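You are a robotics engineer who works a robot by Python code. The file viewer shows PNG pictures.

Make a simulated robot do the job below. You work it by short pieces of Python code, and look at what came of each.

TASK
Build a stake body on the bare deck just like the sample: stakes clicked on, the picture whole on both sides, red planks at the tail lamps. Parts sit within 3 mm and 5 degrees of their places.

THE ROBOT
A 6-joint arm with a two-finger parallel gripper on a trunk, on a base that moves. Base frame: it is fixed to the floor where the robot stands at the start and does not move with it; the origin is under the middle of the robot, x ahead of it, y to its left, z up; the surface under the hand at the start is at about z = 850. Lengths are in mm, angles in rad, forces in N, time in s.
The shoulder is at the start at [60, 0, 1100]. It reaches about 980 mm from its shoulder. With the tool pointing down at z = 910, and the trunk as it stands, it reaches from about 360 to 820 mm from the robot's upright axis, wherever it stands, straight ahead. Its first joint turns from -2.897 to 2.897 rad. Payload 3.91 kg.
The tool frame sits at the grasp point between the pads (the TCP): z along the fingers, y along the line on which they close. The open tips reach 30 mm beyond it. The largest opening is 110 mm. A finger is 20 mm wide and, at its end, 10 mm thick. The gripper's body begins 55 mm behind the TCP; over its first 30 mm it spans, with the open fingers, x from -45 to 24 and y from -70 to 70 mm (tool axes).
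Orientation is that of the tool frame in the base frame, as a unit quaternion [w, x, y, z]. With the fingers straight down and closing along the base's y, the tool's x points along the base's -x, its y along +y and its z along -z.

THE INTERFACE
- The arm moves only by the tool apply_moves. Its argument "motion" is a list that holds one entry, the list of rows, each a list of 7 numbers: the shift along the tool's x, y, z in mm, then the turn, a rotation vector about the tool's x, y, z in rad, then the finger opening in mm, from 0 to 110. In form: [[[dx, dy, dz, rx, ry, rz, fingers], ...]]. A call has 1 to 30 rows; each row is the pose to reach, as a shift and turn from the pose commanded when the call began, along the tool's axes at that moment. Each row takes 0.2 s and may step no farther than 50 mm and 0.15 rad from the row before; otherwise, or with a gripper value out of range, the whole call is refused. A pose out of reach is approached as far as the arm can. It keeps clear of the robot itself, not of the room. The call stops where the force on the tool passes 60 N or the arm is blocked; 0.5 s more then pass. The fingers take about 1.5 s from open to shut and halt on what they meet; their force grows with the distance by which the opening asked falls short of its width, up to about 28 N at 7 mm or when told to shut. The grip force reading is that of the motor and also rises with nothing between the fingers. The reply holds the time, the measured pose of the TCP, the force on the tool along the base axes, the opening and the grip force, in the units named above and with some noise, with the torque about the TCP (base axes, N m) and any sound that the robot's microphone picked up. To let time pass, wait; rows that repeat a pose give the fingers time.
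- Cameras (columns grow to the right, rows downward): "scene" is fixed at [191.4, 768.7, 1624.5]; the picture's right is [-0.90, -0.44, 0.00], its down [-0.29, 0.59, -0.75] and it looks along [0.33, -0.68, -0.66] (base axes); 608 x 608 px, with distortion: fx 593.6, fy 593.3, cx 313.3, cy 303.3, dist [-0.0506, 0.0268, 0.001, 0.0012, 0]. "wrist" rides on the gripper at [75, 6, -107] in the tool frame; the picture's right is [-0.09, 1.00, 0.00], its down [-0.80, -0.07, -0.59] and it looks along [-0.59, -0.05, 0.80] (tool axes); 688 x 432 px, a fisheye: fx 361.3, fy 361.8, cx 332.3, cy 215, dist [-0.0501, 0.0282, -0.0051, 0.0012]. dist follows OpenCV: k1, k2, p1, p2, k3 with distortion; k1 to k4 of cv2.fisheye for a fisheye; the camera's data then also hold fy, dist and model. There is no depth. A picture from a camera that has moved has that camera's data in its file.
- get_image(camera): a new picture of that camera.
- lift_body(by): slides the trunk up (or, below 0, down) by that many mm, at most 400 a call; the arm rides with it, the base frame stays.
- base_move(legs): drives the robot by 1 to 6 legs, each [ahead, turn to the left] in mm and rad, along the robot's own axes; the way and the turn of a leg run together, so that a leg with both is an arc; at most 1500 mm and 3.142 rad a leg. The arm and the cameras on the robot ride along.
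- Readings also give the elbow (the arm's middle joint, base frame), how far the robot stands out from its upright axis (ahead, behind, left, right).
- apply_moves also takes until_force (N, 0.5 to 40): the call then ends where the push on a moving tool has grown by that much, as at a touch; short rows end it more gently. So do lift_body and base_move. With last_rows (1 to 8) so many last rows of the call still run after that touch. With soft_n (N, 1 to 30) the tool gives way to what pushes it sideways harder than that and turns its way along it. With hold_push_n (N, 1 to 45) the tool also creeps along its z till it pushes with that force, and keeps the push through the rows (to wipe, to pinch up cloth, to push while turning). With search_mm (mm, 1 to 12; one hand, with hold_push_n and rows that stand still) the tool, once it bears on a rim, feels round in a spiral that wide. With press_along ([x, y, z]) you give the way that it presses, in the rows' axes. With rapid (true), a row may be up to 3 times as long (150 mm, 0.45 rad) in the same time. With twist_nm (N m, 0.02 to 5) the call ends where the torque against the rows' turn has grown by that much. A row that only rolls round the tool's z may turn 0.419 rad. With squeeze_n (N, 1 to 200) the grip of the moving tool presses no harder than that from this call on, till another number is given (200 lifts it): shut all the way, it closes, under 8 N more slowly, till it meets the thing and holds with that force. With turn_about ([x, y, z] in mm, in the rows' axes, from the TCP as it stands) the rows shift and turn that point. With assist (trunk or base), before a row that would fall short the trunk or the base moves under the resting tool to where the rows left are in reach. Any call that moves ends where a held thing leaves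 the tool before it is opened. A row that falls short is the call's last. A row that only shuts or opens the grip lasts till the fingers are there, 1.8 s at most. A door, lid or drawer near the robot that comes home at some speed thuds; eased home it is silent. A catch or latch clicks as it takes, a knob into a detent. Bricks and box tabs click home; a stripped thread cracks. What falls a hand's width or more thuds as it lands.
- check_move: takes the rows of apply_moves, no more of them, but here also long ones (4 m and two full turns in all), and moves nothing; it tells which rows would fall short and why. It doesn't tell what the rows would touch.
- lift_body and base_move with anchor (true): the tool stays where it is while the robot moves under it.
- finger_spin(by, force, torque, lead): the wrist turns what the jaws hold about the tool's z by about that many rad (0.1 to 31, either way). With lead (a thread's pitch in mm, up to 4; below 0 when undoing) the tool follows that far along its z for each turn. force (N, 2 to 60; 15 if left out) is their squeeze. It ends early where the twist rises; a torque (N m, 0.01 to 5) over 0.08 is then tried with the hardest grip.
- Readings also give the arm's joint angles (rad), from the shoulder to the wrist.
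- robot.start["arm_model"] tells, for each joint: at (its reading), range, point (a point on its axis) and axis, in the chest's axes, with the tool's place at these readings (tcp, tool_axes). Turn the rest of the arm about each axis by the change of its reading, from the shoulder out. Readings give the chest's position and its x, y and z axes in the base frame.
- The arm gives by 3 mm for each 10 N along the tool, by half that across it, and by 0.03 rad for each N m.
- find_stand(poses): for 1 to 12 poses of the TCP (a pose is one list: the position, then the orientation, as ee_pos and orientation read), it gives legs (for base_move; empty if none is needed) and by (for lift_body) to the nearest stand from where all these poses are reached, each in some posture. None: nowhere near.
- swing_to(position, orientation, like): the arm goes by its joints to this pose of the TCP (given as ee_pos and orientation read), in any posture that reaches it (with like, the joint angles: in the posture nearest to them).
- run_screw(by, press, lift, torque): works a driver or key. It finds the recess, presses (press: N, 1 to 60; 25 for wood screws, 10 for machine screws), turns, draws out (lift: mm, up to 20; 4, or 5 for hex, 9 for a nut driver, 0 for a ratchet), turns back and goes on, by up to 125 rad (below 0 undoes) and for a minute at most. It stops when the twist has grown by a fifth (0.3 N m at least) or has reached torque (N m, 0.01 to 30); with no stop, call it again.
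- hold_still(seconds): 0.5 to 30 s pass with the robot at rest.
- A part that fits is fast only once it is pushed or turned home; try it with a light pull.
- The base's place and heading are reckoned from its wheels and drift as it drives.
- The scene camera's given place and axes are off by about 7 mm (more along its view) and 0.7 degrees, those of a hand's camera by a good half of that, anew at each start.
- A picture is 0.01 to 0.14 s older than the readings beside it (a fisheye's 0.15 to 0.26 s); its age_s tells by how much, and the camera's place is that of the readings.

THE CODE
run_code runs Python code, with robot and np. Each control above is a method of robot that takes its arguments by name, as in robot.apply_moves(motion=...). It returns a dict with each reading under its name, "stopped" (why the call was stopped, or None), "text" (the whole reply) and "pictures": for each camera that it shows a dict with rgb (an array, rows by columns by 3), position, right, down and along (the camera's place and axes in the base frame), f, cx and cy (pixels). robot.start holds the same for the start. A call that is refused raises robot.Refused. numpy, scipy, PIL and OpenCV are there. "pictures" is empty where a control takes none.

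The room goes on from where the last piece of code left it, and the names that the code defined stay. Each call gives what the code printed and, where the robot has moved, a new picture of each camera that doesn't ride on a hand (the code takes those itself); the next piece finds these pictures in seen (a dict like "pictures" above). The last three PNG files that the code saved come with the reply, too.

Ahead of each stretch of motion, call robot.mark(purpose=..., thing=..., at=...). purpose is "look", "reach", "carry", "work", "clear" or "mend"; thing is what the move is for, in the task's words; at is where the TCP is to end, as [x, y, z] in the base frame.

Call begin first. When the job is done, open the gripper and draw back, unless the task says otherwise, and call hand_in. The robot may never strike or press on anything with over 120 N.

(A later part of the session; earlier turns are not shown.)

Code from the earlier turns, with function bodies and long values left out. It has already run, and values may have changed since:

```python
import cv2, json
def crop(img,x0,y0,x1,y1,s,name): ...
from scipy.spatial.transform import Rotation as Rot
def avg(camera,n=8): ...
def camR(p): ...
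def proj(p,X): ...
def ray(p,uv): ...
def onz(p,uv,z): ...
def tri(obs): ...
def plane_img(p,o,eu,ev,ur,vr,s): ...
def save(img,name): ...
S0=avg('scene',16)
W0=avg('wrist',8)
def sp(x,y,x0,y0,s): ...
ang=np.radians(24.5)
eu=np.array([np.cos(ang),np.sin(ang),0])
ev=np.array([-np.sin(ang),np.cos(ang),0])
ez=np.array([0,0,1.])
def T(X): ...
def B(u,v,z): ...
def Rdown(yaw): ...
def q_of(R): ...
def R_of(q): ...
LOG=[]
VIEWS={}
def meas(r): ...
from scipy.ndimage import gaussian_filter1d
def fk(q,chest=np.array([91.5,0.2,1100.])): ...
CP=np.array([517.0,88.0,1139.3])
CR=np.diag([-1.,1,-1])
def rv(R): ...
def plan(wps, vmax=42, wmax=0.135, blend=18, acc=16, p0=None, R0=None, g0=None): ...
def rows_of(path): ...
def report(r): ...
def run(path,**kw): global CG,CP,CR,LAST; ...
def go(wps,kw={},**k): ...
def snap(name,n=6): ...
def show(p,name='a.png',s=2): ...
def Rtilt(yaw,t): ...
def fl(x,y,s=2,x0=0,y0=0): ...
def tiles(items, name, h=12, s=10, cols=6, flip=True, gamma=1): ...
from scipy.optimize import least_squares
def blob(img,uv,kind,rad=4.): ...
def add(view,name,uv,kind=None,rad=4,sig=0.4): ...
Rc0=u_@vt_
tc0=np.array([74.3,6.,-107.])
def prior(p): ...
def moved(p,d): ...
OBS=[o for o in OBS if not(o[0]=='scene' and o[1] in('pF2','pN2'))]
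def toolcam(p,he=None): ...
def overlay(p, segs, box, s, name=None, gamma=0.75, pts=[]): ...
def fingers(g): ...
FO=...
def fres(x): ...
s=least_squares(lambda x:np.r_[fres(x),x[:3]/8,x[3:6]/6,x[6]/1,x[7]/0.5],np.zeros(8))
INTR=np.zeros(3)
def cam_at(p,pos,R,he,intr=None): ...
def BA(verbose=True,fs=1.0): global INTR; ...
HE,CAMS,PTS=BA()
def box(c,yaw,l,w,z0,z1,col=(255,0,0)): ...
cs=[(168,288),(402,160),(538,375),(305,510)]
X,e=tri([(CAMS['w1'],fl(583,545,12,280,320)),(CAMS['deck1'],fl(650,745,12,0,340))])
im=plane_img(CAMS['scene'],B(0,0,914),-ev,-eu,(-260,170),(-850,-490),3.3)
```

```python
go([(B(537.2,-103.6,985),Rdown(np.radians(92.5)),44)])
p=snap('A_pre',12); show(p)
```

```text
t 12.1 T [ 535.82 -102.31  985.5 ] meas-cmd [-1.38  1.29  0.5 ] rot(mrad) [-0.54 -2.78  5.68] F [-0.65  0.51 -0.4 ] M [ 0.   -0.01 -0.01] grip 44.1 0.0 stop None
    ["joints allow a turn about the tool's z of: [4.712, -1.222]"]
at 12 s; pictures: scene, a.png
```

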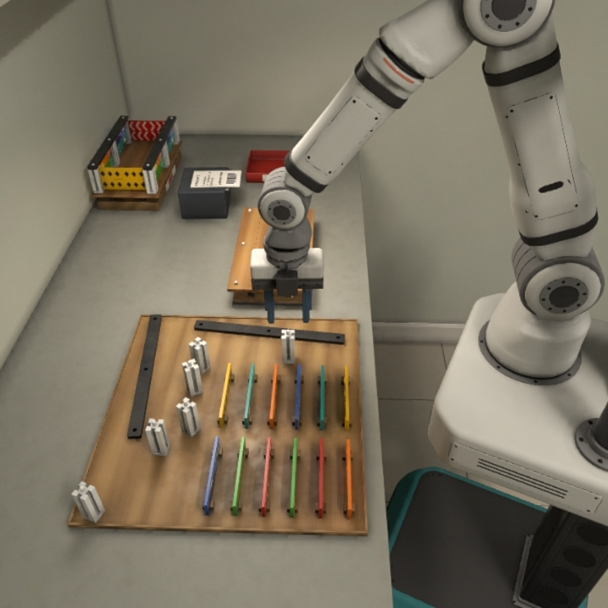

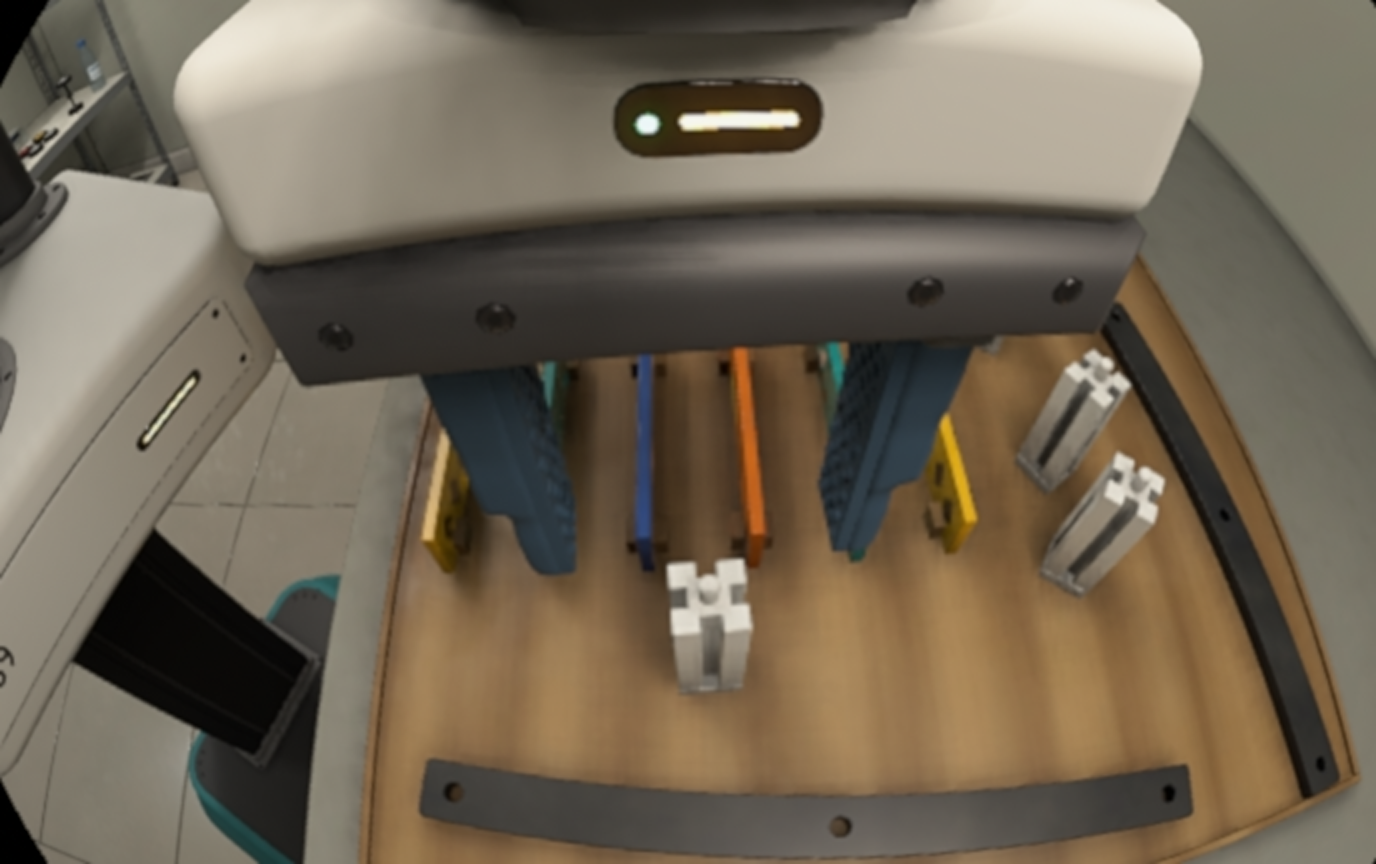

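```python
old=VIEWS['A_pre']
q=avg('wrist',6)
print(q['position'],old['position'],q['age_s'])
r=robot.hold_still(seconds=0.5); LAST=r; report(r)
p=snap('A_pre',12); print(p['position'])
def ph(a,b,box):
    x0,y0,x1,y1=box
    f=lambda p:cv2.cvtColor(p['rgb'][::-1,::-1][y0:y1,x0:x1].copy(),cv2.COLOR_RGB2GRAY).astype(np.float32)
    w=np.eye(2,3,dtype=np.float32); cv2.findTransformECC(f(a),f(b),w,cv2.MOTION_TRANSLATION); return w[:,2]
print(ph(old,q,(320,270,390,355)),ph(old,p,(320,270,390,355)))
save(np.vstack([overlay(x,[],(200,160,500,300),3) for x in (old,q,p)]),'a.png')
```

```text
[ 558.8   59.5 1090.6] [ 558.8   59.5 1090.6] 0.218
t 12.6 T [ 535.82 -102.31  985.4 ] meas-cmd [-1.38  1.29  0.4 ] rot(mrad) [-0.54 -2.78  3.97] F [-0.32 -0.95  0.  ] M [0.03 0.03 0.01] grip 44.1 0.1 stop None
    ['mean force: [-0.03, 0.21, 0.13]']
[ 558.8   59.4 1090.5]
[-0. -0.] [-0.08  0.38]
at 13 s; pictures: scene, a.png
```

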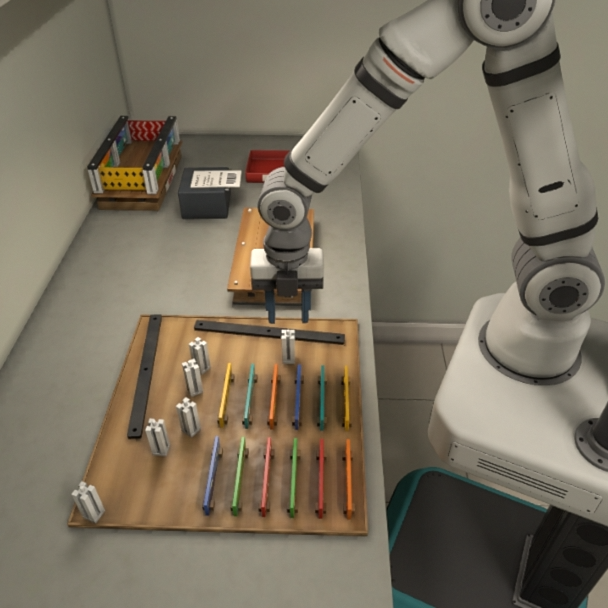

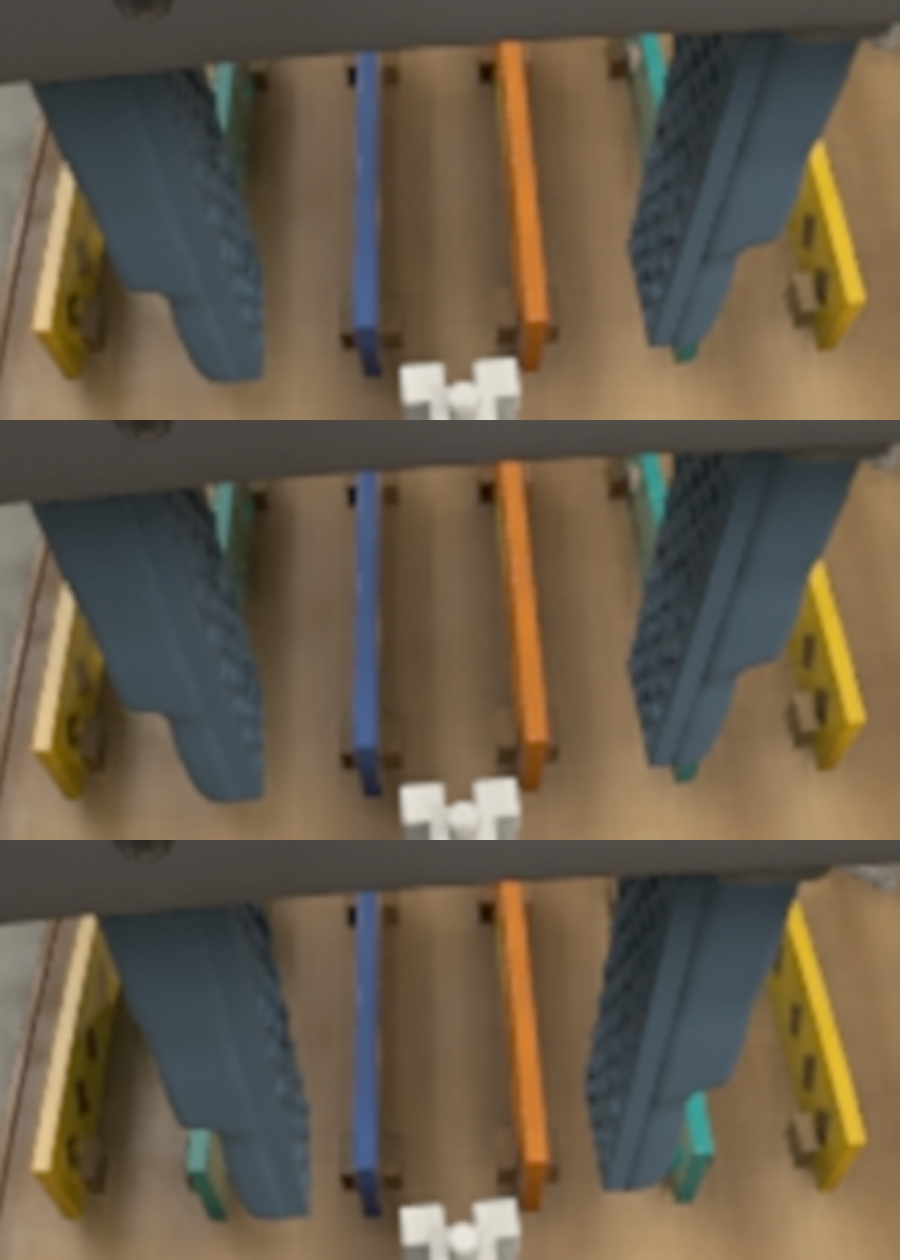

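```python
p=VIEWS['A_pre']
for k,v in VIEWS.items():
    Rcam=camR(v).T@Rc0; print(k,Rcam.T@(v['position']-v['mp']),1000*rv(Rcam@v['mr'].T),1000*rv(Rcam@fk(v['q'])[1].T),fk(v['q'])[0]-v['mp'])
FO=FO[4:]+[((10,1,44.1),fl(307,1215-840,3,200,160)),((-10,1,44.1),fl(310,1110-840,3,200,160)),((10,-1,44.1),fl(606,1190-840,3,200,160)),((-10,-1,44.1),fl(587,1087-840,3,200,160))]
tiles([(VIEWS['A_pre' if k[2]<60 else 'w1']['rgb'],uv) for k,uv in FO],'a.png',h=14,s=10,cols=4,gamma=0.6)
hs=[('hA2',(454,792)),('hA1',(841,826)),('hA0',(1168,793)),('hB0',(1321,764)),('hB1',(1224,514))]
tiles([(p['rgb'],fl(*q)) for n,q in hs],'b.png',h=10,s=12,cols=5,gamma=0.6)
overlay(p,[],(320,270,390,355),12,'c.png',1)
```

```text
w1 [  72.      5.45 -107.21] [-3.19 -2.77 -2.24] [-1.1  -3.07 -0.17] [ 1.24 -0.42  0.18]
sample [  75.03    6.5  -106.04] [ 3.04 -0.92 -1.78] [ 1.67  0.76 -0.47] [-1.39 -0.96  0.53]
deck1 [  73.59    6.72 -106.52] [ 1.74 -1.33 -1.95] [ 1.51 -1.44 -1.79] [-1.   -1.31  1.05]
w0 [  73.9     5.41 -108.1 ] [-3.11  0.02  0.38] [-1.01 -0.28  0.45] [91.04 -0.42  0.88]
A_pre [  75.23    6.03 -105.06] [-0.23  0.21  0.11] [ 1.55 -0.38  1.74] [-0.07 -0.59 -0.05]
at 13 s; pictures: a.png, b.png, c.png
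```

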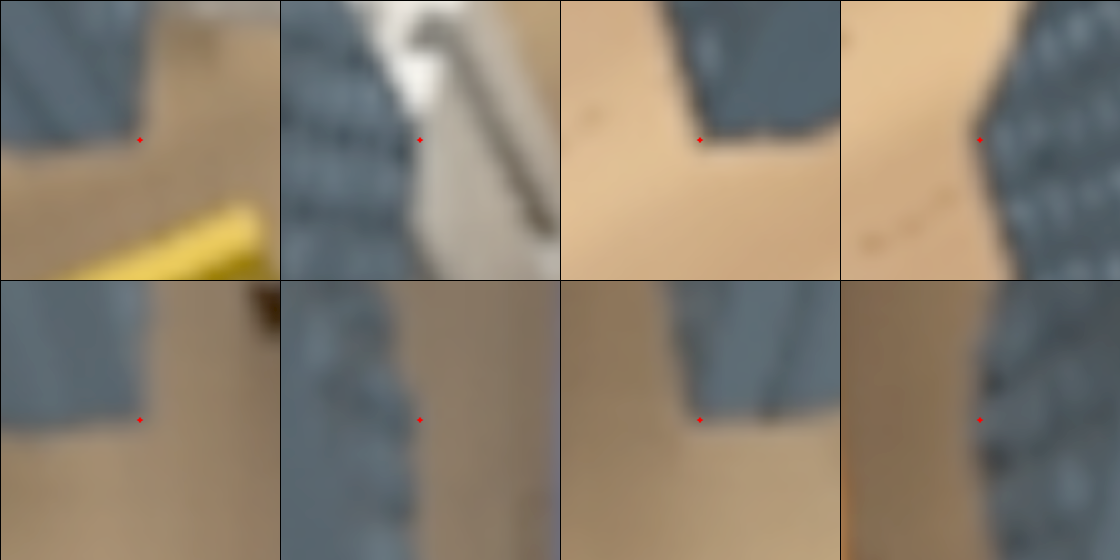

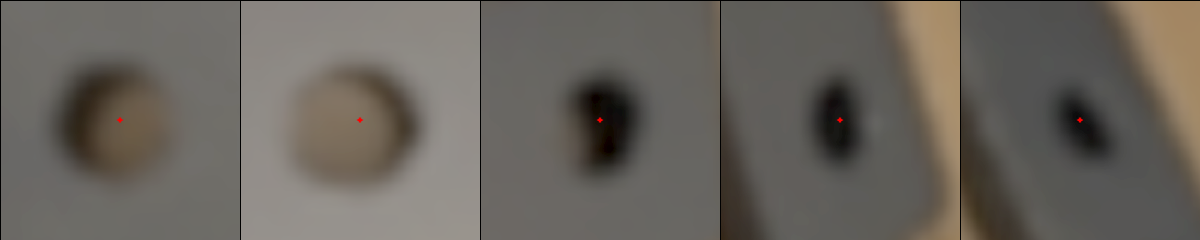

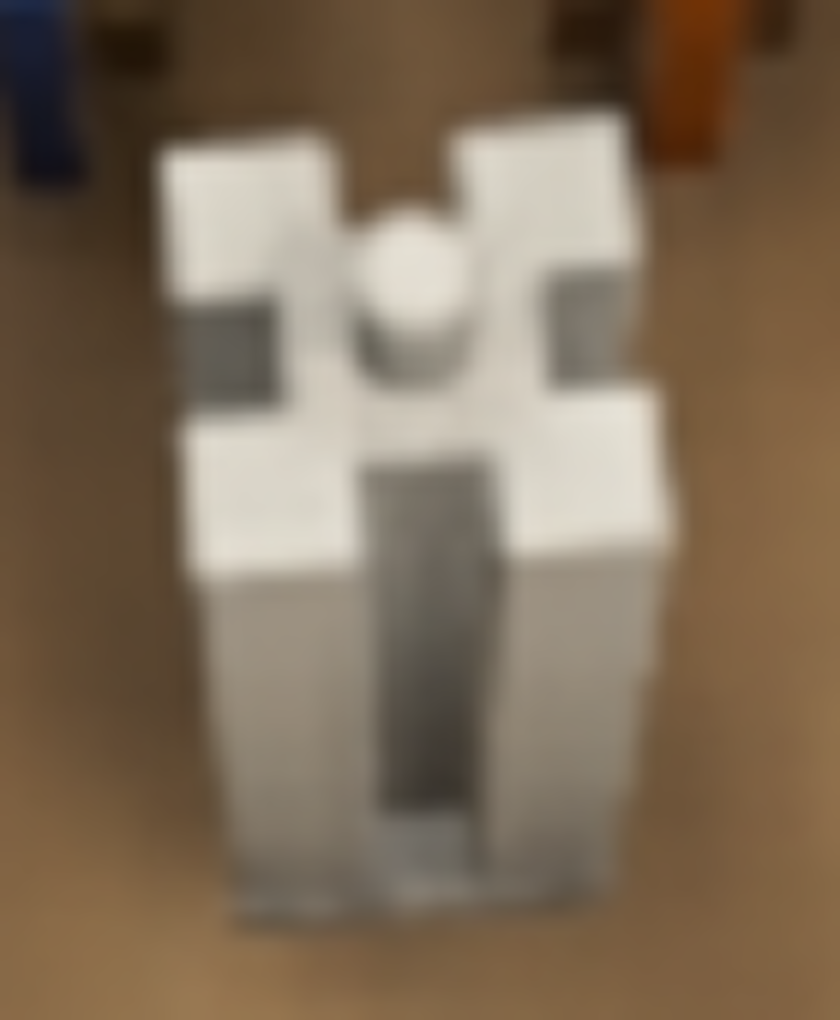

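```python
def prior(p):
    f,fr=fk(p['q'],chest=np.array([91.5,0.2,1100.]) if p is not W0 else np.array([0,0.2,1100.])); 
    Rcam=camR(p).T@Rc0
    dr=0.6*rv(fr@p['cr'].T)+0.2*rv(p['mr']@p['cr'].T)+0.2*rv(Rcam@p['cr'].T)
    R=Rot.from_rotvec(dr).as_matrix()@p['cr']
    pos=0.35*p['mp']+0.25*(p['position']-Rcam@tc0)+0.4*(f+np.array([0,0.7,-0.4]))
    return pos,R
for (n,q),dd in zip(hs,[(-5,3),(-5,5),(0,3),(-3,1),(5,6)]):
    OBS.append(('A_pre',n,fl(*q)-np.array(dd)/12,0.35))
for n,q in zip(['tmp','tpp','tpm','tmm'],[(160,148),(625,112),(672,545),(192,578)]): add('A_pre',n,fl(*q,12,320,270))
for n,q in zip(['tpp','tpm','tmm','tmp'],cs): add('w1',n,fl(*q,12,280,320),sig=0.5)
add('deck1','tmm',fl(125,555,12,0,340),sig=0.5); add('deck1','tpm',fl(160,265,12,0,340),sig=0.5)
HE,CAMS,PTS=BA()
```

```text
cost 13.927457775610277 he [  7.97   0.67 -12.53   3.1   -0.38   7.16] [0.72 0.33 1.28 3.17 3.05 2.57] scene [-12.81   4.22   3.72  -0.45   6.24  -5.23] intr [-0.04  1.15  0.23] [0.84 1.27 0.96] finger [ 0.97 -0.63 -0.13]
A_pre [-0.05  0.18  0.09 -0.06  0.08  0.16] maxres 0.2
deck1 [-0.06 -0.25  0.17  0.06 -0.11 -0.01] maxres 0.4
sample [-0.12  0.03 -0.22  0.11  0.28 -0.04] maxres 0.4
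w0 [ 0.04 -0.48  0.08 -0.05 -0.04  0.21] maxres 0.1
w1 [ 0.27  0.07 -0.13 -0.39 -0.15  0.08] maxres 0.3
hA0 [ 707.22 -182.52  862.65]
hA1 [ 578.15 -168.56  862.57]
hA2 [ 448.86 -154.73  862.41]
hB0 [ 797.66 -195.4   862.68]
hB1 [785.49 -66.27 862.65]
hB2 [773.08  63.96 862.79]
pF0 [1017.95 -605.49  969.31]
pF1 [1017.58 -736.48  969.29]
pF2 [1017.88 -867.63  969.36]
pN0 [ 888.5  -605.5   969.26]
pN1 [ 887.79 -735.69  969.34]
pN2 [ 886.54 -865.6   969.31]
sF0 [ 647.38 -263.14  901.63]
sF1 [ 647.31 -392.99  901.62]
sF2 [ 647.06 -522.81  901.62]
sN0 [ 517.62 -262.3   901.62]
sN1 [ 517.05 -392.7   901.62]
sN2 [ 517.09 -522.08  901.62]
tmm [ 527.2  -115.54  916.74]
tmp [526.12 -93.38 916.83]
tpm [ 549.24 -114.81  916.87]
tpp [548.52 -92.32 916.74]
at 13 s; pictures: none, as the robot has not moved
```

```python
def toolpose(c):
    Rc=Rc0@Rot.from_rotvec(HE[3:]/1000).as_matrix().T
    R=camR(c).T@Rc; return c['position']-R@(tc0+HE[:3]),R
def est(r=None):
    r=LAST if r is None else r
    f,fr=fk(r['joint angles']); mp,mr=meas(r)
    R=Rot.from_rotvec(0.25*rv(mr@fr.T)).as_matrix()@fr
    return 0.5*mp+0.5*(f+np.array([0,0.7,-0.4])),R
def err():
    p,R=est(); print('   est-cmd',T(p-CP),'fk-cmd',T(fk(LAST['joint angles'])[0]+np.array([0,0.7,-0.4])-CP),'rot',1000*T(rv(R@CR.T)))
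def grip(g,**kw): return run([(CP,CR,g)],**kw)
tp,tR=toolpose(CAMS['A_pre']); off=tp-CP; print(T(off),1000*T(rv(tR@CR.T)))
go([(B(537.8,-104.0,911)-off,Rdown(np.radians(92.2)),44)],vmax=25,acc=10); err()
grip(10); err()
p=snap('A_grip'); show(p)
```

```text
[-1.36  1.29 -0.18] [-1.42 -1.86  3.18]
t 14.2 T [ 539.25 -104.43  911.3 ] meas-cmd [0.09 0.86 0.12] rot(mrad) [-1.66 -1.11  2.01] F [ 0.47  0.55 -0.6 ] M [-0.03  0.03  0.  ] grip 44.1 0.0 stop None
    ["joints allow a turn about the tool's z of: [4.712, -1.222]"]
   est-cmd [-0.01  1.18  0.2 ] fk-cmd [-0.12  1.5   0.28] rot [-1.95  0.12  1.77]
t 15.0 T [ 539.39 -104.6   911.7 ] meas-cmd [0.23 0.69 0.52] rot(mrad) [-1.66 -1.11  2.01] F [ 1.07 -1.26 -0.4 ] M [-0.   -0.01 -0.04] grip 21.7 28.0 stop None
    ['mean force: [-0.09, 0.01, 0.09]', "joints allow a turn about the tool's z of: [4.712, -1.222]"]
   est-cmd [0.04 1.1  0.8 ] fk-cmd [-0.15  1.5   1.08] rot [-1.96  0.12  1.76]
at 15 s; pictures: scene, a.png
```

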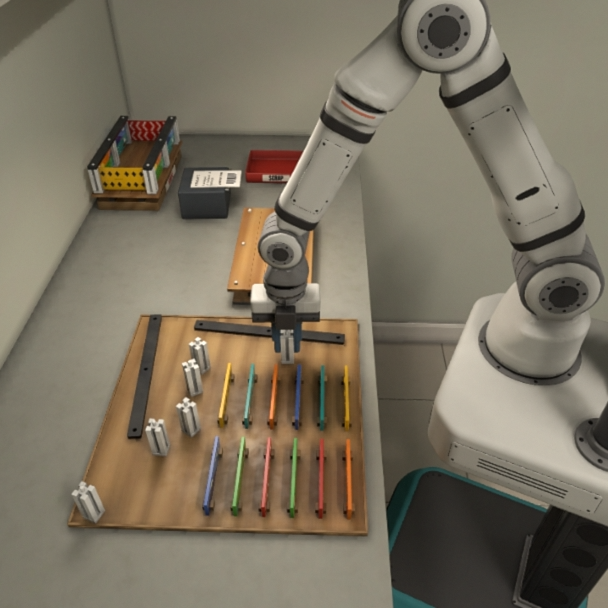

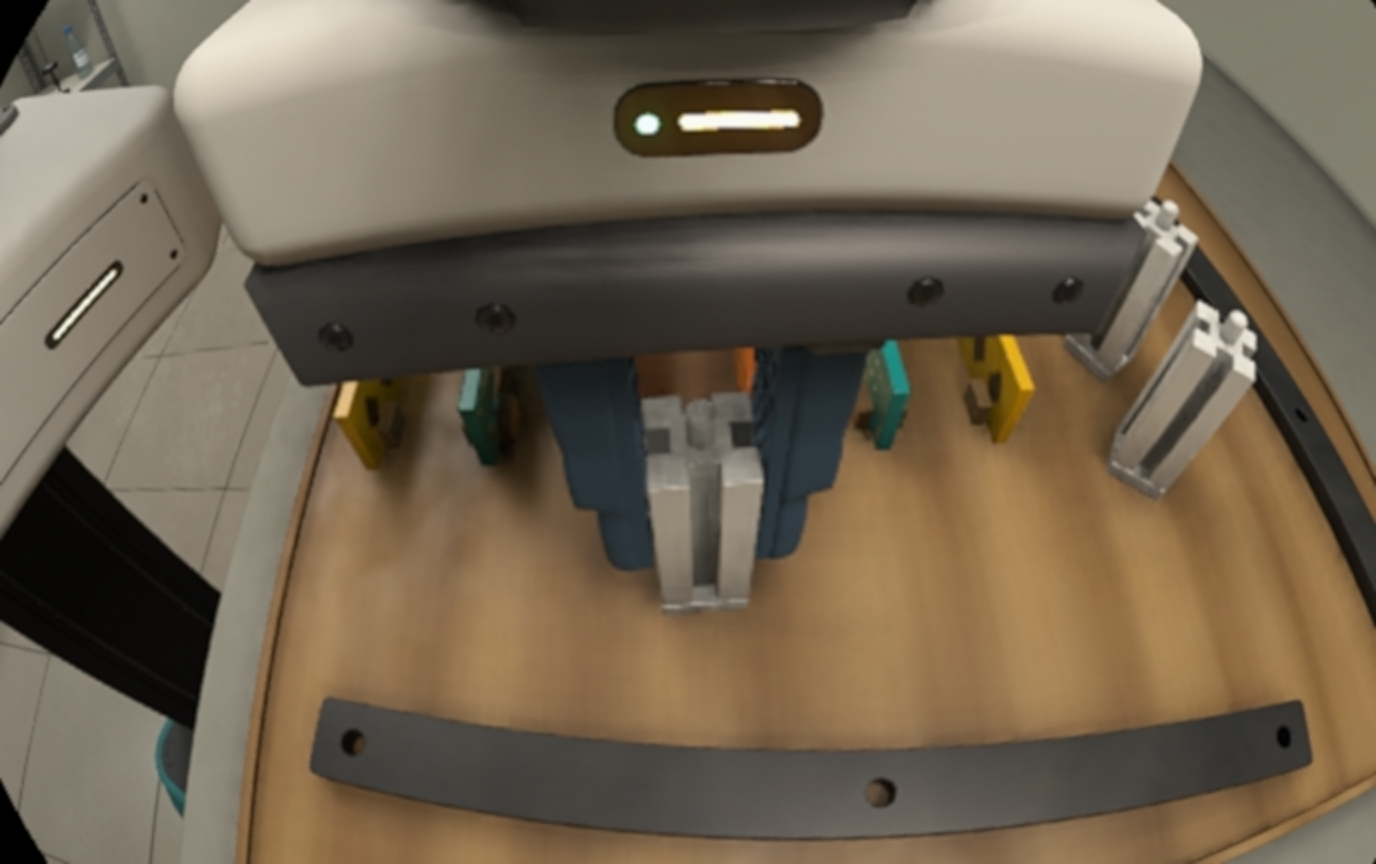

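```python
robot.mark(purpose='carry',thing='stake to the rear near stud',at=B(517.1,-522.4,955).tolist())
R1=Rdown(np.radians(89.85))
go([(CP+ez*85,CR,10),(B(517.1,-522.9,1000),R1,10)],blend=30); err()
p=snap('A_hov',12); show(p)
```

```text
t 18.4 T [ 518.67 -521.66 1000.5 ] meas-cmd [1.57 1.24 0.5 ] rot(mrad) [ 3.84 -2.29  5.3 ] F [-0.48  0.88 -0.6 ] M [0.01 0.05 0.01] grip 21.5 28.1 stop None
    ["joints allow a turn about the tool's z of: [5.411, -0.524]"]
   est-cmd [1.21 1.16 0.63] fk-cmd [0.85 1.08 0.76] rot [ 3.67 -2.32  3.73]
at 18 s; pictures: scene, a.png
```

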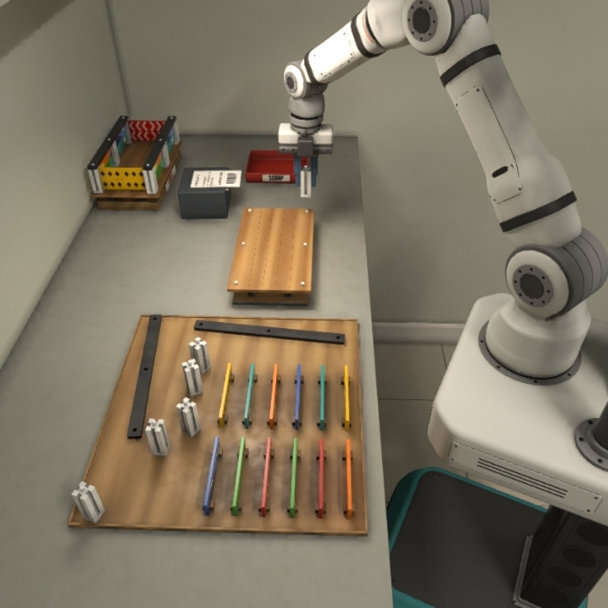

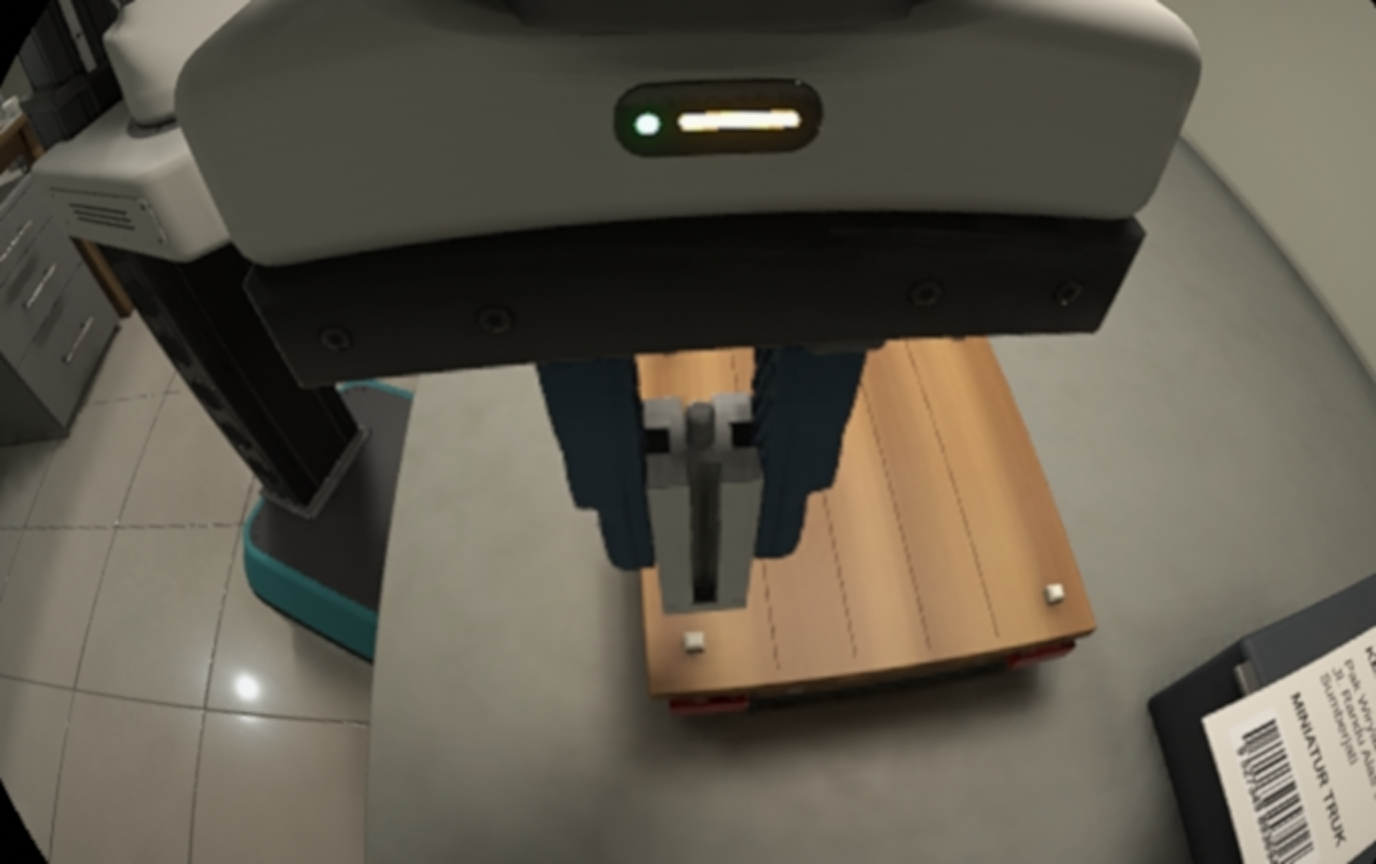

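```python
def edge_pts(c,segs,w=2.5,step=2.0,minc=4,img=None):
    im=(c['rgb'] if img is None else img).astype(np.float32); out=[]
    if im.ndim==2: im=im[...,None]
    H,W=im.shape[:2]
    for k,sg in enumerate(segs):
        a,b=np.array(sg[0],float),np.array(sg[1],float)
        n=max(int(np.linalg.norm(proj(c,a)-proj(c,b))/step),2); t=(np.arange(n)+0.5)/n
        X=a+(b-a)*t[:,None]; uv=proj(c,X); d=proj(c,X+(b-a)*1e-3)-uv; d/=np.linalg.norm(d,axis=1)[:,None]; nr=np.stack([-d[:,1],d[:,0]],1)
        o=np.arange(-w-1.5,w+1.51,0.25)
        P=uv[:,None]+o[None,:,None]*nr[:,None]
        prof=np.mean([cv2.remap(im,(P[...,0]+e*d[:,None,0]).astype(np.float32),(P[...,1]+e*d[:,None,1]).astype(np.float32),cv2.INTER_CUBIC).reshape(n,len(o),-1) for e in (-0.7,0,0.7)],0)
        g=np.linalg.norm(gaussian_filter1d(prof,2.5,axis=1,order=1,mode='nearest'),axis=2)*4
        for i in range(n):
            if not(3<uv[i,0]<W-4 and 3<uv[i,1]<H-4): continue
            j=6+np.argmax(g[i,6:-6])
            if g[i,j]<minc or g[i,j]<g[i,j-1] or g[i,j]<g[i,j+1]: continue
            dj=0.5*(g[i,j-1]-g[i,j+1])/(g[i,j-1]-2*g[i,j]+g[i,j+1]-1e-9)
            out.append((k,t[i],uv[i]+nr[i]*(o[j]+0.25*dj),nr[i]))
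    return out
def edge_res(c,segs,E):
    A=np.array([segs[e[0]][0] for e in E],float); Bb=np.array([segs[e[0]][1] for e in E],float); t=np.array([e[1] for e in E])[:,None]
    return ((proj(c,A+(Bb-A)*t)-np.array([e[2] for e in E]))*np.array([e[3] for e in E])).sum(1)
def efit(models,x0,sig,ws=(4,2.5,1.5),minc=4,quiet=False):
    # models: list of (cam, fn(x)->segs)
    x0=np.array(x0,float); x=x0.copy(); sig=np.array(sig,float)
    for w in ws:
        Es=[edge_pts(c,f(x),w,minc=minc) for c,f in models]
        fun=lambda y:np.concatenate([edge_res(c,f(y),E)/0.5 for (c,f),E in zip(models,Es) if E]+[(y-x0)/sig])
        s=least_squares(fun,x,loss='cauchy',f_scale=max(w/2,1)); x=s.x
    r=s.fun[:-len(x)]*0.5
    if not quiet: print('fit',x,'sd',np.sqrt(np.diag(np.linalg.pinv(s.jac.T@s.jac))),'n',len(r),'med res',np.median(np.abs(r)).round(2))
    return x,[[e[2] for e in E] for E in Es]
def xf(segs,p,R): return [(p+R@np.array(s[0],float),p+R@np.array(s[1],float)) for s in segs]
SW,SG,SD,SH=11.1,3.1,6.1,62.
def held_stake(x):
    # x: bottom centre x,y ; top z ; tilt about y, tilt about x, yaw (mrad); half width; height
    w,H=x[6],x[7]; g=SG; s=[]
    for sy in (1,-1):
        s+=[((w,sy*w,-H+33),(w,sy*w,-2)),((w,sy*g,-H+3),(w,sy*g,-8)),((w,sy*(g+1),-H),(w,sy*(w-1),-H)),((-w,sy*(g+1),-H),(-w,sy*(w-1),-H)),
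            ((g,sy*(SD+.7),-H),(g,sy*(w-1),-H)),((-g,sy*(SD+.7),-H),(-g,sy*(w-1),-H))]
    s+=[((w,-w+1.5,0),(w,w-1.5,0))]
    return xf(s,np.array([x[0],x[1],x[2]+H]),Rot.from_rotvec(np.array([x[4],x[3],x[5]])/1000).as_matrix())
c=toolcam(VIEWS['A_hov'])
x,E=efit([(c,held_stake)],[0,0,-5.3,0,0,0,11.1,62],[2,1,1,10,5,10,.3,1])
overlay(c,held_stake(x),(305,185,400,335),8,'a.png',0.55,E[0])
p=VIEWS['A_hov']; cw=cam_at(p,*prior(p),HE)
def stud_wire(X,yaw=0,h=2.5,w=2.8): return box(X,yaw,2*w,2*w,X[2]-h,X[2])
tiles([(p['rgb'],fl(694,642),[proj(cw,PTS['sN2'])]),(p['rgb'],fl(1054,593),[proj(cw,PTS['sF2'])])],'b.png',h=12,s=20,cols=2)
```

```text
fit [-1.49  0.19 -3.57  3.02 -2.63 -4.82 11.03 63.28] sd [1.   0.14 1.34 5.62 2.37 5.89 0.13 1.05] n 134 med res 0.19
at 18 s; pictures: a.png, b.png
```

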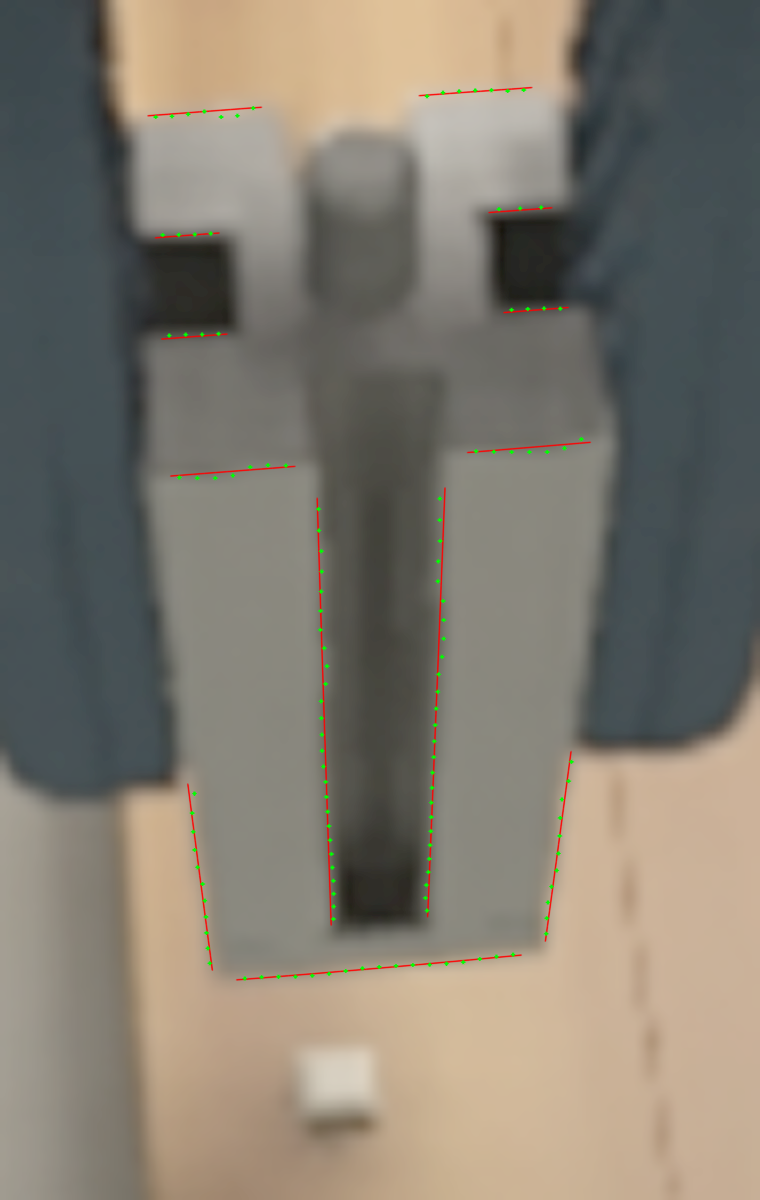

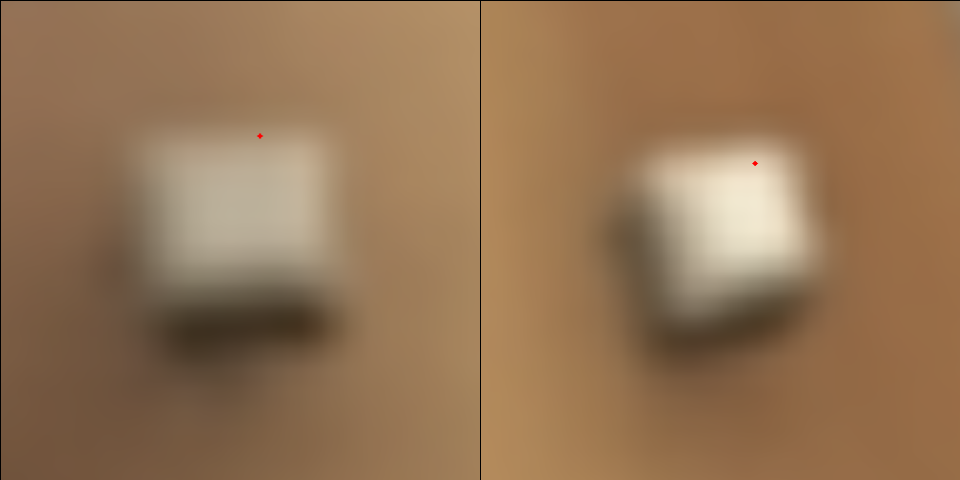

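```python
def settle():
    global LAST
    LAST=robot.hold_still(seconds=0.5); LOG.append(dict(cp=CP.copy(),cr=CR.copy(),r=LAST)); report(LAST); err()
old=VIEWS['A_hov']; settle(); p=snap('A_hov',12)
print(ph(old,p,(330,310,370,345)))
cw=cam_at(p,*prior(p),HE)
tiles([(p['rgb'],fl(694,642),[proj(cw,PTS['sN2'])]),(p['rgb'],fl(1054,593),[proj(cw,PTS['sF2'])])],'b.png',h=12,s=20,cols=2)
```

```text
t 18.9 T [ 518.61 -521.3  1000.7 ] meas-cmd [1.51 1.6  0.7 ] rot(mrad) [ 3.85 -2.29  4.22] F [-0.26 -0.1  -0.4 ] M [-0.02 -0.02  0.04] grip 21.5 28.2 stop None
    ['mean force: [0.13, 0.18, -0.31]']
   est-cmd [1.06 1.48 0.41] fk-cmd [0.62 1.37 0.11] rot [ 3.67 -2.31  1.96]
[ 0.25 -3.68]
at 19 s; pictures: scene, b.png
```

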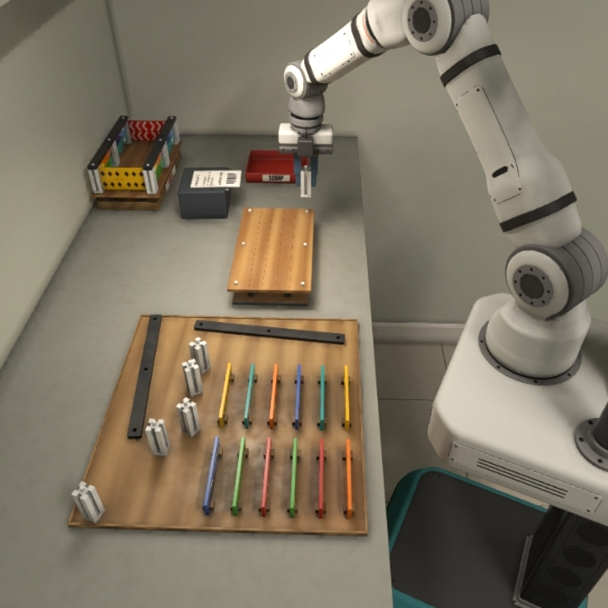

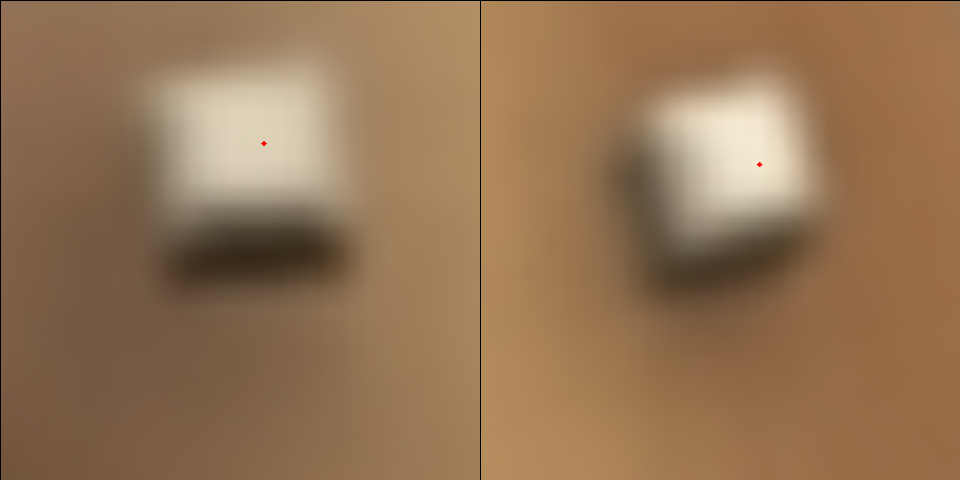

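```python
import inspect
UNSET={'deck1','sample','w1'}
def BA(verbose=True,fs=1.0):
    global INTR
    vs=sorted({o[0] for o in OBS}-{'scene'}); ns=sorted({o[1] for o in OBS})
    pr={v:prior(VIEWS[v]) for v in vs}
    X0=[]
    for n in ns:
        if n in PTS: X0.append(PTS[n]); continue
        ob=[(CAMS[v] if v in CAMS else cam_at(VIEWS[v],*pr[v],HE),uv) for v,m,uv,s in OBS if m==n]
        X0.append(tri(ob)[0] if len(ob)>1 else onz(ob[0][0],ob[0][1],{'s':901,'p':969,'h':862,'t':917,'k':882}[n[0]])[0])
    K=18
    byv={v:[o for o in OBS if o[0]==v] for v in vs+['scene']}
    def unpack(x):
        he=x[:6]; cams={'scene':moved(S0,x[6:12])}
        for i,v in enumerate(vs):
            d=x[K+6*i:K+6+6*i]; cams[v]=cam_at(VIEWS[v],pr[v][0]+d[:3],Rot.from_rotvec(d[3:]/1000).as_matrix()@pr[v][1],he,x[12:15])
        return he,cams,dict(zip(ns,x[K+6*len(vs):].reshape(-1,3)))
    def res(x):
        he,cams,X=unpack(x); r=[he/np.array([6,4,8,6,6,6]),x[6:12]/np.array([10,10,10,10,10,10]),x[12:15]/1.0,x[15:18]/np.array([1,.5,1])]
        for i,v in enumerate(vs): r.append(x[K+6*i:K+6+6*i]/(np.array([2,2,.6,1,1,3]) if v=='w0' else np.array([2,2,1.2,2,2,2]) if v in UNSET else np.array([.45,.45,.45,.8,.8,1])))
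        for v,ob in byv.items():
            r.append(((proj(cams[v],np.array([X[o[1]] for o in ob]))-np.array([o[2] for o in ob]))/np.array([o[3] for o in ob])[:,None]).ravel())
        for k,sg in (('s',0.1),('p',0.3),('h',0.5),('t',0.4),('k',0.4)):
            z=np.array([X[n][2] for n in ns if n[0]==k]); 
            if len(z): r.append((z-z.mean())/sg)
        # studs form a square grid, pitch as the rails' holes
        o=np.mean([X[n] for n in ns if n[0]=='s'],0); e1=sum(X['sF%d'%i]-X['sN%d'%i] for i in range(3))/3; e2=np.array([-e1[1],e1[0],0])
        r+=[(X['s%s%d'%(a,i)]-o-e1*(0.5 if a=='F' else -0.5)-e2*(1-i))[:2]/0.1 for a in 'NF' for i in range(3)]
        r.append(np.array([np.linalg.norm(X['h%s%d'%(a,i)]-X['h%s%d'%(a,i+1)])-np.linalg.norm(e1) for a in 'AB' for i in range(2)])/0.15)
        c=cam_at(W0,np.zeros(3),np.eye(3),he,x[12:15])
        r+=[(proj(c,np.array([k[0]*(1+x[16]/10),k[1]*(k[2]/2+x[15]),30.+x[17]]))-uv)/(fs*(0.5 if k[0]>0 else 1.0)) for k,uv in FO]
        return np.concatenate(r)
    x0=np.r_[np.zeros(K+6*len(vs)),np.ravel(X0)]; x0[:6]=HE
    s=least_squares(res,x0,loss='soft_l1',f_scale=2)
    he,cams,X=unpack(s.x); sd=np.sqrt(np.diag(np.linalg.inv(s.jac.T@s.jac))); INTR=s.x[12:15].copy()
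    print('cost',s.cost,'he',he,sd[:6],'scene',s.x[6:12],'intr',s.x[12:15],sd[12:15],'finger',s.x[15:18])
    if verbose:
      for i,v in enumerate(vs): print(v,s.x[K+6*i:K+6+6*i],'maxres',max(np.abs(proj(cams[v],X[n])-uv).max() for w,n,uv,_ in OBS if w==v).round(1))
      for n in ns:
          if n[0]!='p': print(n,T(X[n]))
    return he,cams,X
def sq(c,yaw,l,w,z,m=0.6):
    a=ang+yaw; e1=np.array([np.cos(a),np.sin(a),0]); e2=np.array([-np.sin(a),np.cos(a),0]); c=np.array([c[0],c[1],z])
    return [(c+s*e1*l/2-e2*(w/2-m),c+s*e1*l/2+e2*(w/2-m)) for s in(1,-1)]+[(c+s*e2*w/2-e1*(l/2-m),c+s*e2*w/2+e1*(l/2-m)) for s in(1,-1)]
def studfit(c,n,quiet=True):
    X=PTS[n]; f=lambda x:sq(X+np.array([x[0],x[1],0]),0,x[2],x[2],X[2],0.8)
    x,E=efit([(c,f)],[0,0,5.6],[3,3,.3],ws=(2.2,1.5,1.2),quiet=quiet)
    Y=X+np.array([x[0],x[1],0]); return proj(c,Y),Y,E[0]
its=[]
for n in ('sN2','sF2'):
    uv,Y,E=studfit(cw,n,False); its.append((p['rgb'],uv,E+[uv])); OBS.append(('A_hov',n,uv,0.3))
pg=VIEWS['A_grip']
hs=[('hA2',(353,742)),('hA1',(880,792)),('hA0',(1284,737)),('hB1',(1300,414))]
def holefit(c,n,r=3.2):
    X=PTS[n]
    def f(x):
        a=np.arange(9)*np.pi/4; P=X+np.stack([x[0]+x[2]*np.cos(a),x[1]+x[2]*np.sin(a),0*a],1); return list(zip(P[:-1],P[1:]))
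    x,E=efit([(c,f)],[0,0,r],[3,3,.3],ws=(2.2,1.5,1.2),minc=2,quiet=False)
    Y=X+np.array([x[0],x[1],0]); return proj(c,Y),Y,E[0]
cg=cam_at(pg,*prior(pg),HE)
for n,q in hs[:3]:
    uv,Y,E=holefit(cg,n); its.append((pg['rgb'],uv,E+[uv])); OBS.append(('A_grip',n,uv,0.35))
tiles(its,'a.png',h=12,s=12,cols=5,gamma=0.7)
HE,CAMS,PTS=BA()
c=toolcam(p); tp,tR=toolpose(CAMS['A_grip']); ztop=np.mean([PTS[n][2] for n in PTS if n[0]=='t'])
print('top in tool',tp[2]-ztop)
xs,E=efit([(c,held_stake)],[0,0,tp[2]-ztop,0,0,0,11.05,62],[2,1,.3,10,5,10,.1,.5])
tp,tR=toolpose(CAMS['A_hov']); print('stud in tool',tR.T@(PTS['sN2']-tp),'tool-cmd',T(tp-CP),1000*T(rv(tR@CR.T)))
```

```text
fit [-0.44 -0.05  4.91] sd [0.18 0.22 0.27] n 8 med res 0.11
fit [-1.01  0.11  5.46] sd [0.25 0.29 0.28] n 8 med res 0.18
fit [-0.27 -0.04  3.78] sd [0.11 0.11 0.08] n 16 med res 0.09
fit [-0.52 -0.16  3.99] sd [0.09 0.09 0.07] n 24 med res 0.14
fit [-0.78 -0.03  3.4 ] sd [0.16 0.14 0.11] n 16 med res 0.11
cost 15.461501596476246 he [  8.08   0.72 -12.88   4.19   0.67   8.51] [0.67 0.32 1.23 2.56 2.77 2.03] scene [-10.39   2.73   2.71  -0.53   7.47  -6.13] intr [0.24 0.64 0.14] [0.67 0.94 0.79] finger [ 1.03 -0.61 -0.08]
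A_grip [ 0.25 -0.02  0.11 -0.01 -0.08 -0.13] maxres 0.1
A_hov [ 0.01 -0.06  0.07 -0.01 -0.03 -0.03] maxres 0.1
A_pre [-0.22  0.12 -0.06  0.01  0.14  0.36] maxres 0.2
deck1 [-0.43 -0.37  0.12  0.26 -0.27 -0.01] maxres 0.4
sample [-1.1   0.29 -0.73  0.35  0.85 -0.03] maxres 0.3
w0 [ 0.35 -0.71  0.09 -0.06 -0.05 -0.04] maxres 0.2
w1 [ 0.69  0.01 -0.68 -1.33 -0.1  -0.2 ] maxres 0.3
hA0 [ 706.71 -182.65  862.91]
hA1 [ 577.78 -168.77  862.96]
hA2 [ 448.82 -154.88  862.83]
hB0 [ 796.88 -195.59  863.01]
hB1 [784.8  -66.47 862.97]
hB2 [772.56  62.69 863.  ]
sF0 [ 647.12 -263.12  901.64]
sF1 [ 646.73 -392.81  901.64]
sF2 [ 646.31 -522.5   901.63]
sN0 [ 517.44 -262.7   901.63]
sN1 [ 517.01 -392.41  901.64]
sN2 [ 516.62 -522.09  901.63]
tmm [ 527.02 -115.82  917.18]
tmp [525.97 -93.72 917.28]
tpm [ 549.01 -115.1   917.3 ]
tpp [548.31 -92.67 917.19]
top in tool -5.107561912976848
fit [-0.48  0.3  -4.98  2.79 -3.38 -5.89 10.93 62.62] sd [0.41 0.11 0.38 5.28 2.44 6.06 0.06 0.79] n 132 med res 0.2
stud in tool [ 0.71  2.36 98.73] tool-cmd [1.65 1.13 0.36] [ 3.94 -2.31  1.89]
at 19 s; pictures: a.png
```

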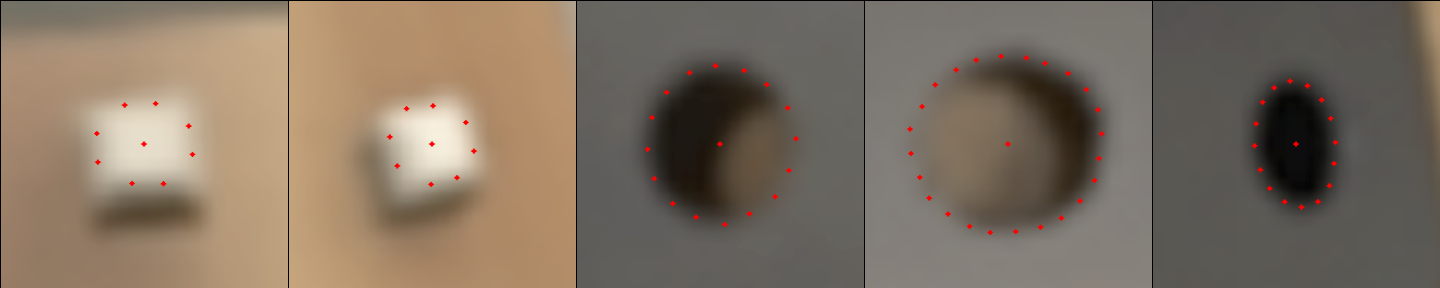

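```python
HB=np.array([xs[0],xs[1],xs[2]+xs[7]])
def anchor(c):
    # difference between the camera-measured tool pose and the joint-angle pose, kept for the last few cm
    global DP,DR
    tp,tR=toolpose(c); f,fr=fk(c['q']); DP=tp-f; DR=tR@fr.T
def now():
    f,fr=fk(LAST['joint angles']); return f+DP,DR@fr
def aim(pt,target,Rgoal=None):
    # command that brings tool point pt to target, given the present tracking error
    p,R=now(); Rn=CR if Rgoal is None else Rgoal@R.T@CR; Ra=R if Rgoal is None else Rgoal
    return CP+(target-Ra@pt-p),Rn
anchor(CAMS['A_hov'])
tg=PTS['sN2']+ez*3
P,R=aim(HB,tg,Rdown(np.radians(89.82+0.15)))
go([(P,R,10)],vmax=20,acc=7); err()
p,R=now(); print('foot - stud',T(p+R@HB-PTS['sN2']),1000*T(rv(R@Rdown(np.radians(89.82)).T)))
```

```text
t 20.4 T [ 516.82 -523.56  960.5 ] meas-cmd [ 1.55  0.14 -1.41] rot(mrad) [-1.1  -5.54  4.03] F [0.2  0.68 0.3 ] M [-0.02 -0.02  0.  ] grip 21.5 28.0 stop None
    ["joints allow a turn about the tool's z of: [5.411, -0.524]"]
   est-cmd [ 0.69  0.45 -0.9 ] fk-cmd [-0.17  0.75 -0.39] rot [-0.73 -4.48  2.7 ]
foot - stud [-0.68 -0.86  2.5 ] [-4.22 -1.82  3.67]
at 20 s; pictures: scene
```

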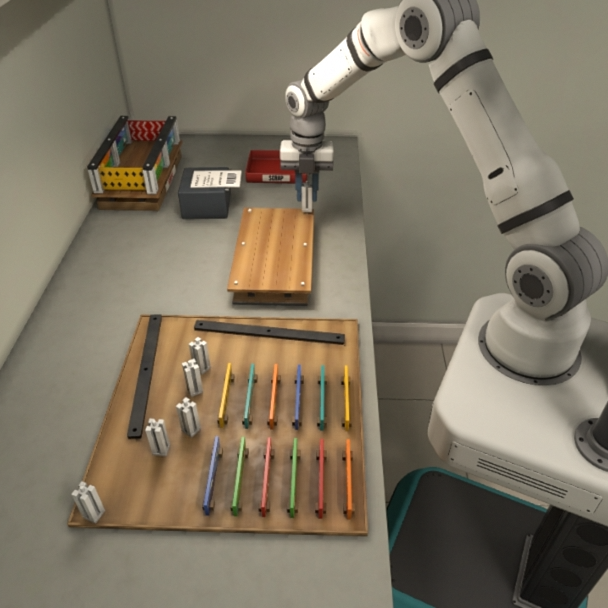

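```python
def deckframe():
    o=np.mean([PTS[n] for n in PTS if n[0]=='s'],0); e1=sum(PTS['sF%d'%i]-PTS['sN%d'%i] for i in range(3))/3; e1[2]=0
    L=np.linalg.norm(e1); e1/=L; return o,np.stack([e1,np.cross(ez,e1),ez],1),L
DO,DRm,PITCH=deckframe(); print(T(DO),np.degrees(np.arctan2(DRm[1,0],DRm[0,0])-ang),PITCH)
def deck_edges(x,which='NFfr'):
    uN,uF,vf,vr,z=x; s=[]
    for k in which:
        s.append({'N':((uN,vr+4,z),(uN,vf-4,z)),'F':((uF,vr+4,z),(uF,vf-4,z)),'f':((uN+4,vf,z),(uF-4,vf,z)),'r':((uN+4,vr,z),(uF-4,vr,z))}[k])
    return xf(s,DO,DRm)
xd,E=efit([(CAMS['A_hov'],lambda x:deck_edges(x,'NFr')),(CAMS['deck1'],lambda x:deck_edges(x,'Ffr')),(CAMS['w1'],lambda x:deck_edges(x,'NFfr'))],[-81,81,148,-148,-3],[3,3,3,3,2])
overlay(CAMS['A_hov'],deck_edges(xd),(290,160,570,370),4,'a.png',0.8,E[0])
p=snap('A_low'); cw=cam_at(p,*now(),HE)
overlay(cw,deck_edges(xd)+sq(PTS['sF2'],0,5.4,5.4,PTS['sF2'][2],0),(280,160,620,370),4,'b.png',0.8)
```

```text
[ 581.87 -392.61  901.63] -0.18131146033458984 129.6942520827364
fit [ -81.     80.74  145.51 -145.75   -4.89] sd [0.09 0.06 0.06 0.04 0.07] n 724 med res 0.18
at 20 s; pictures: a.png, b.png
```

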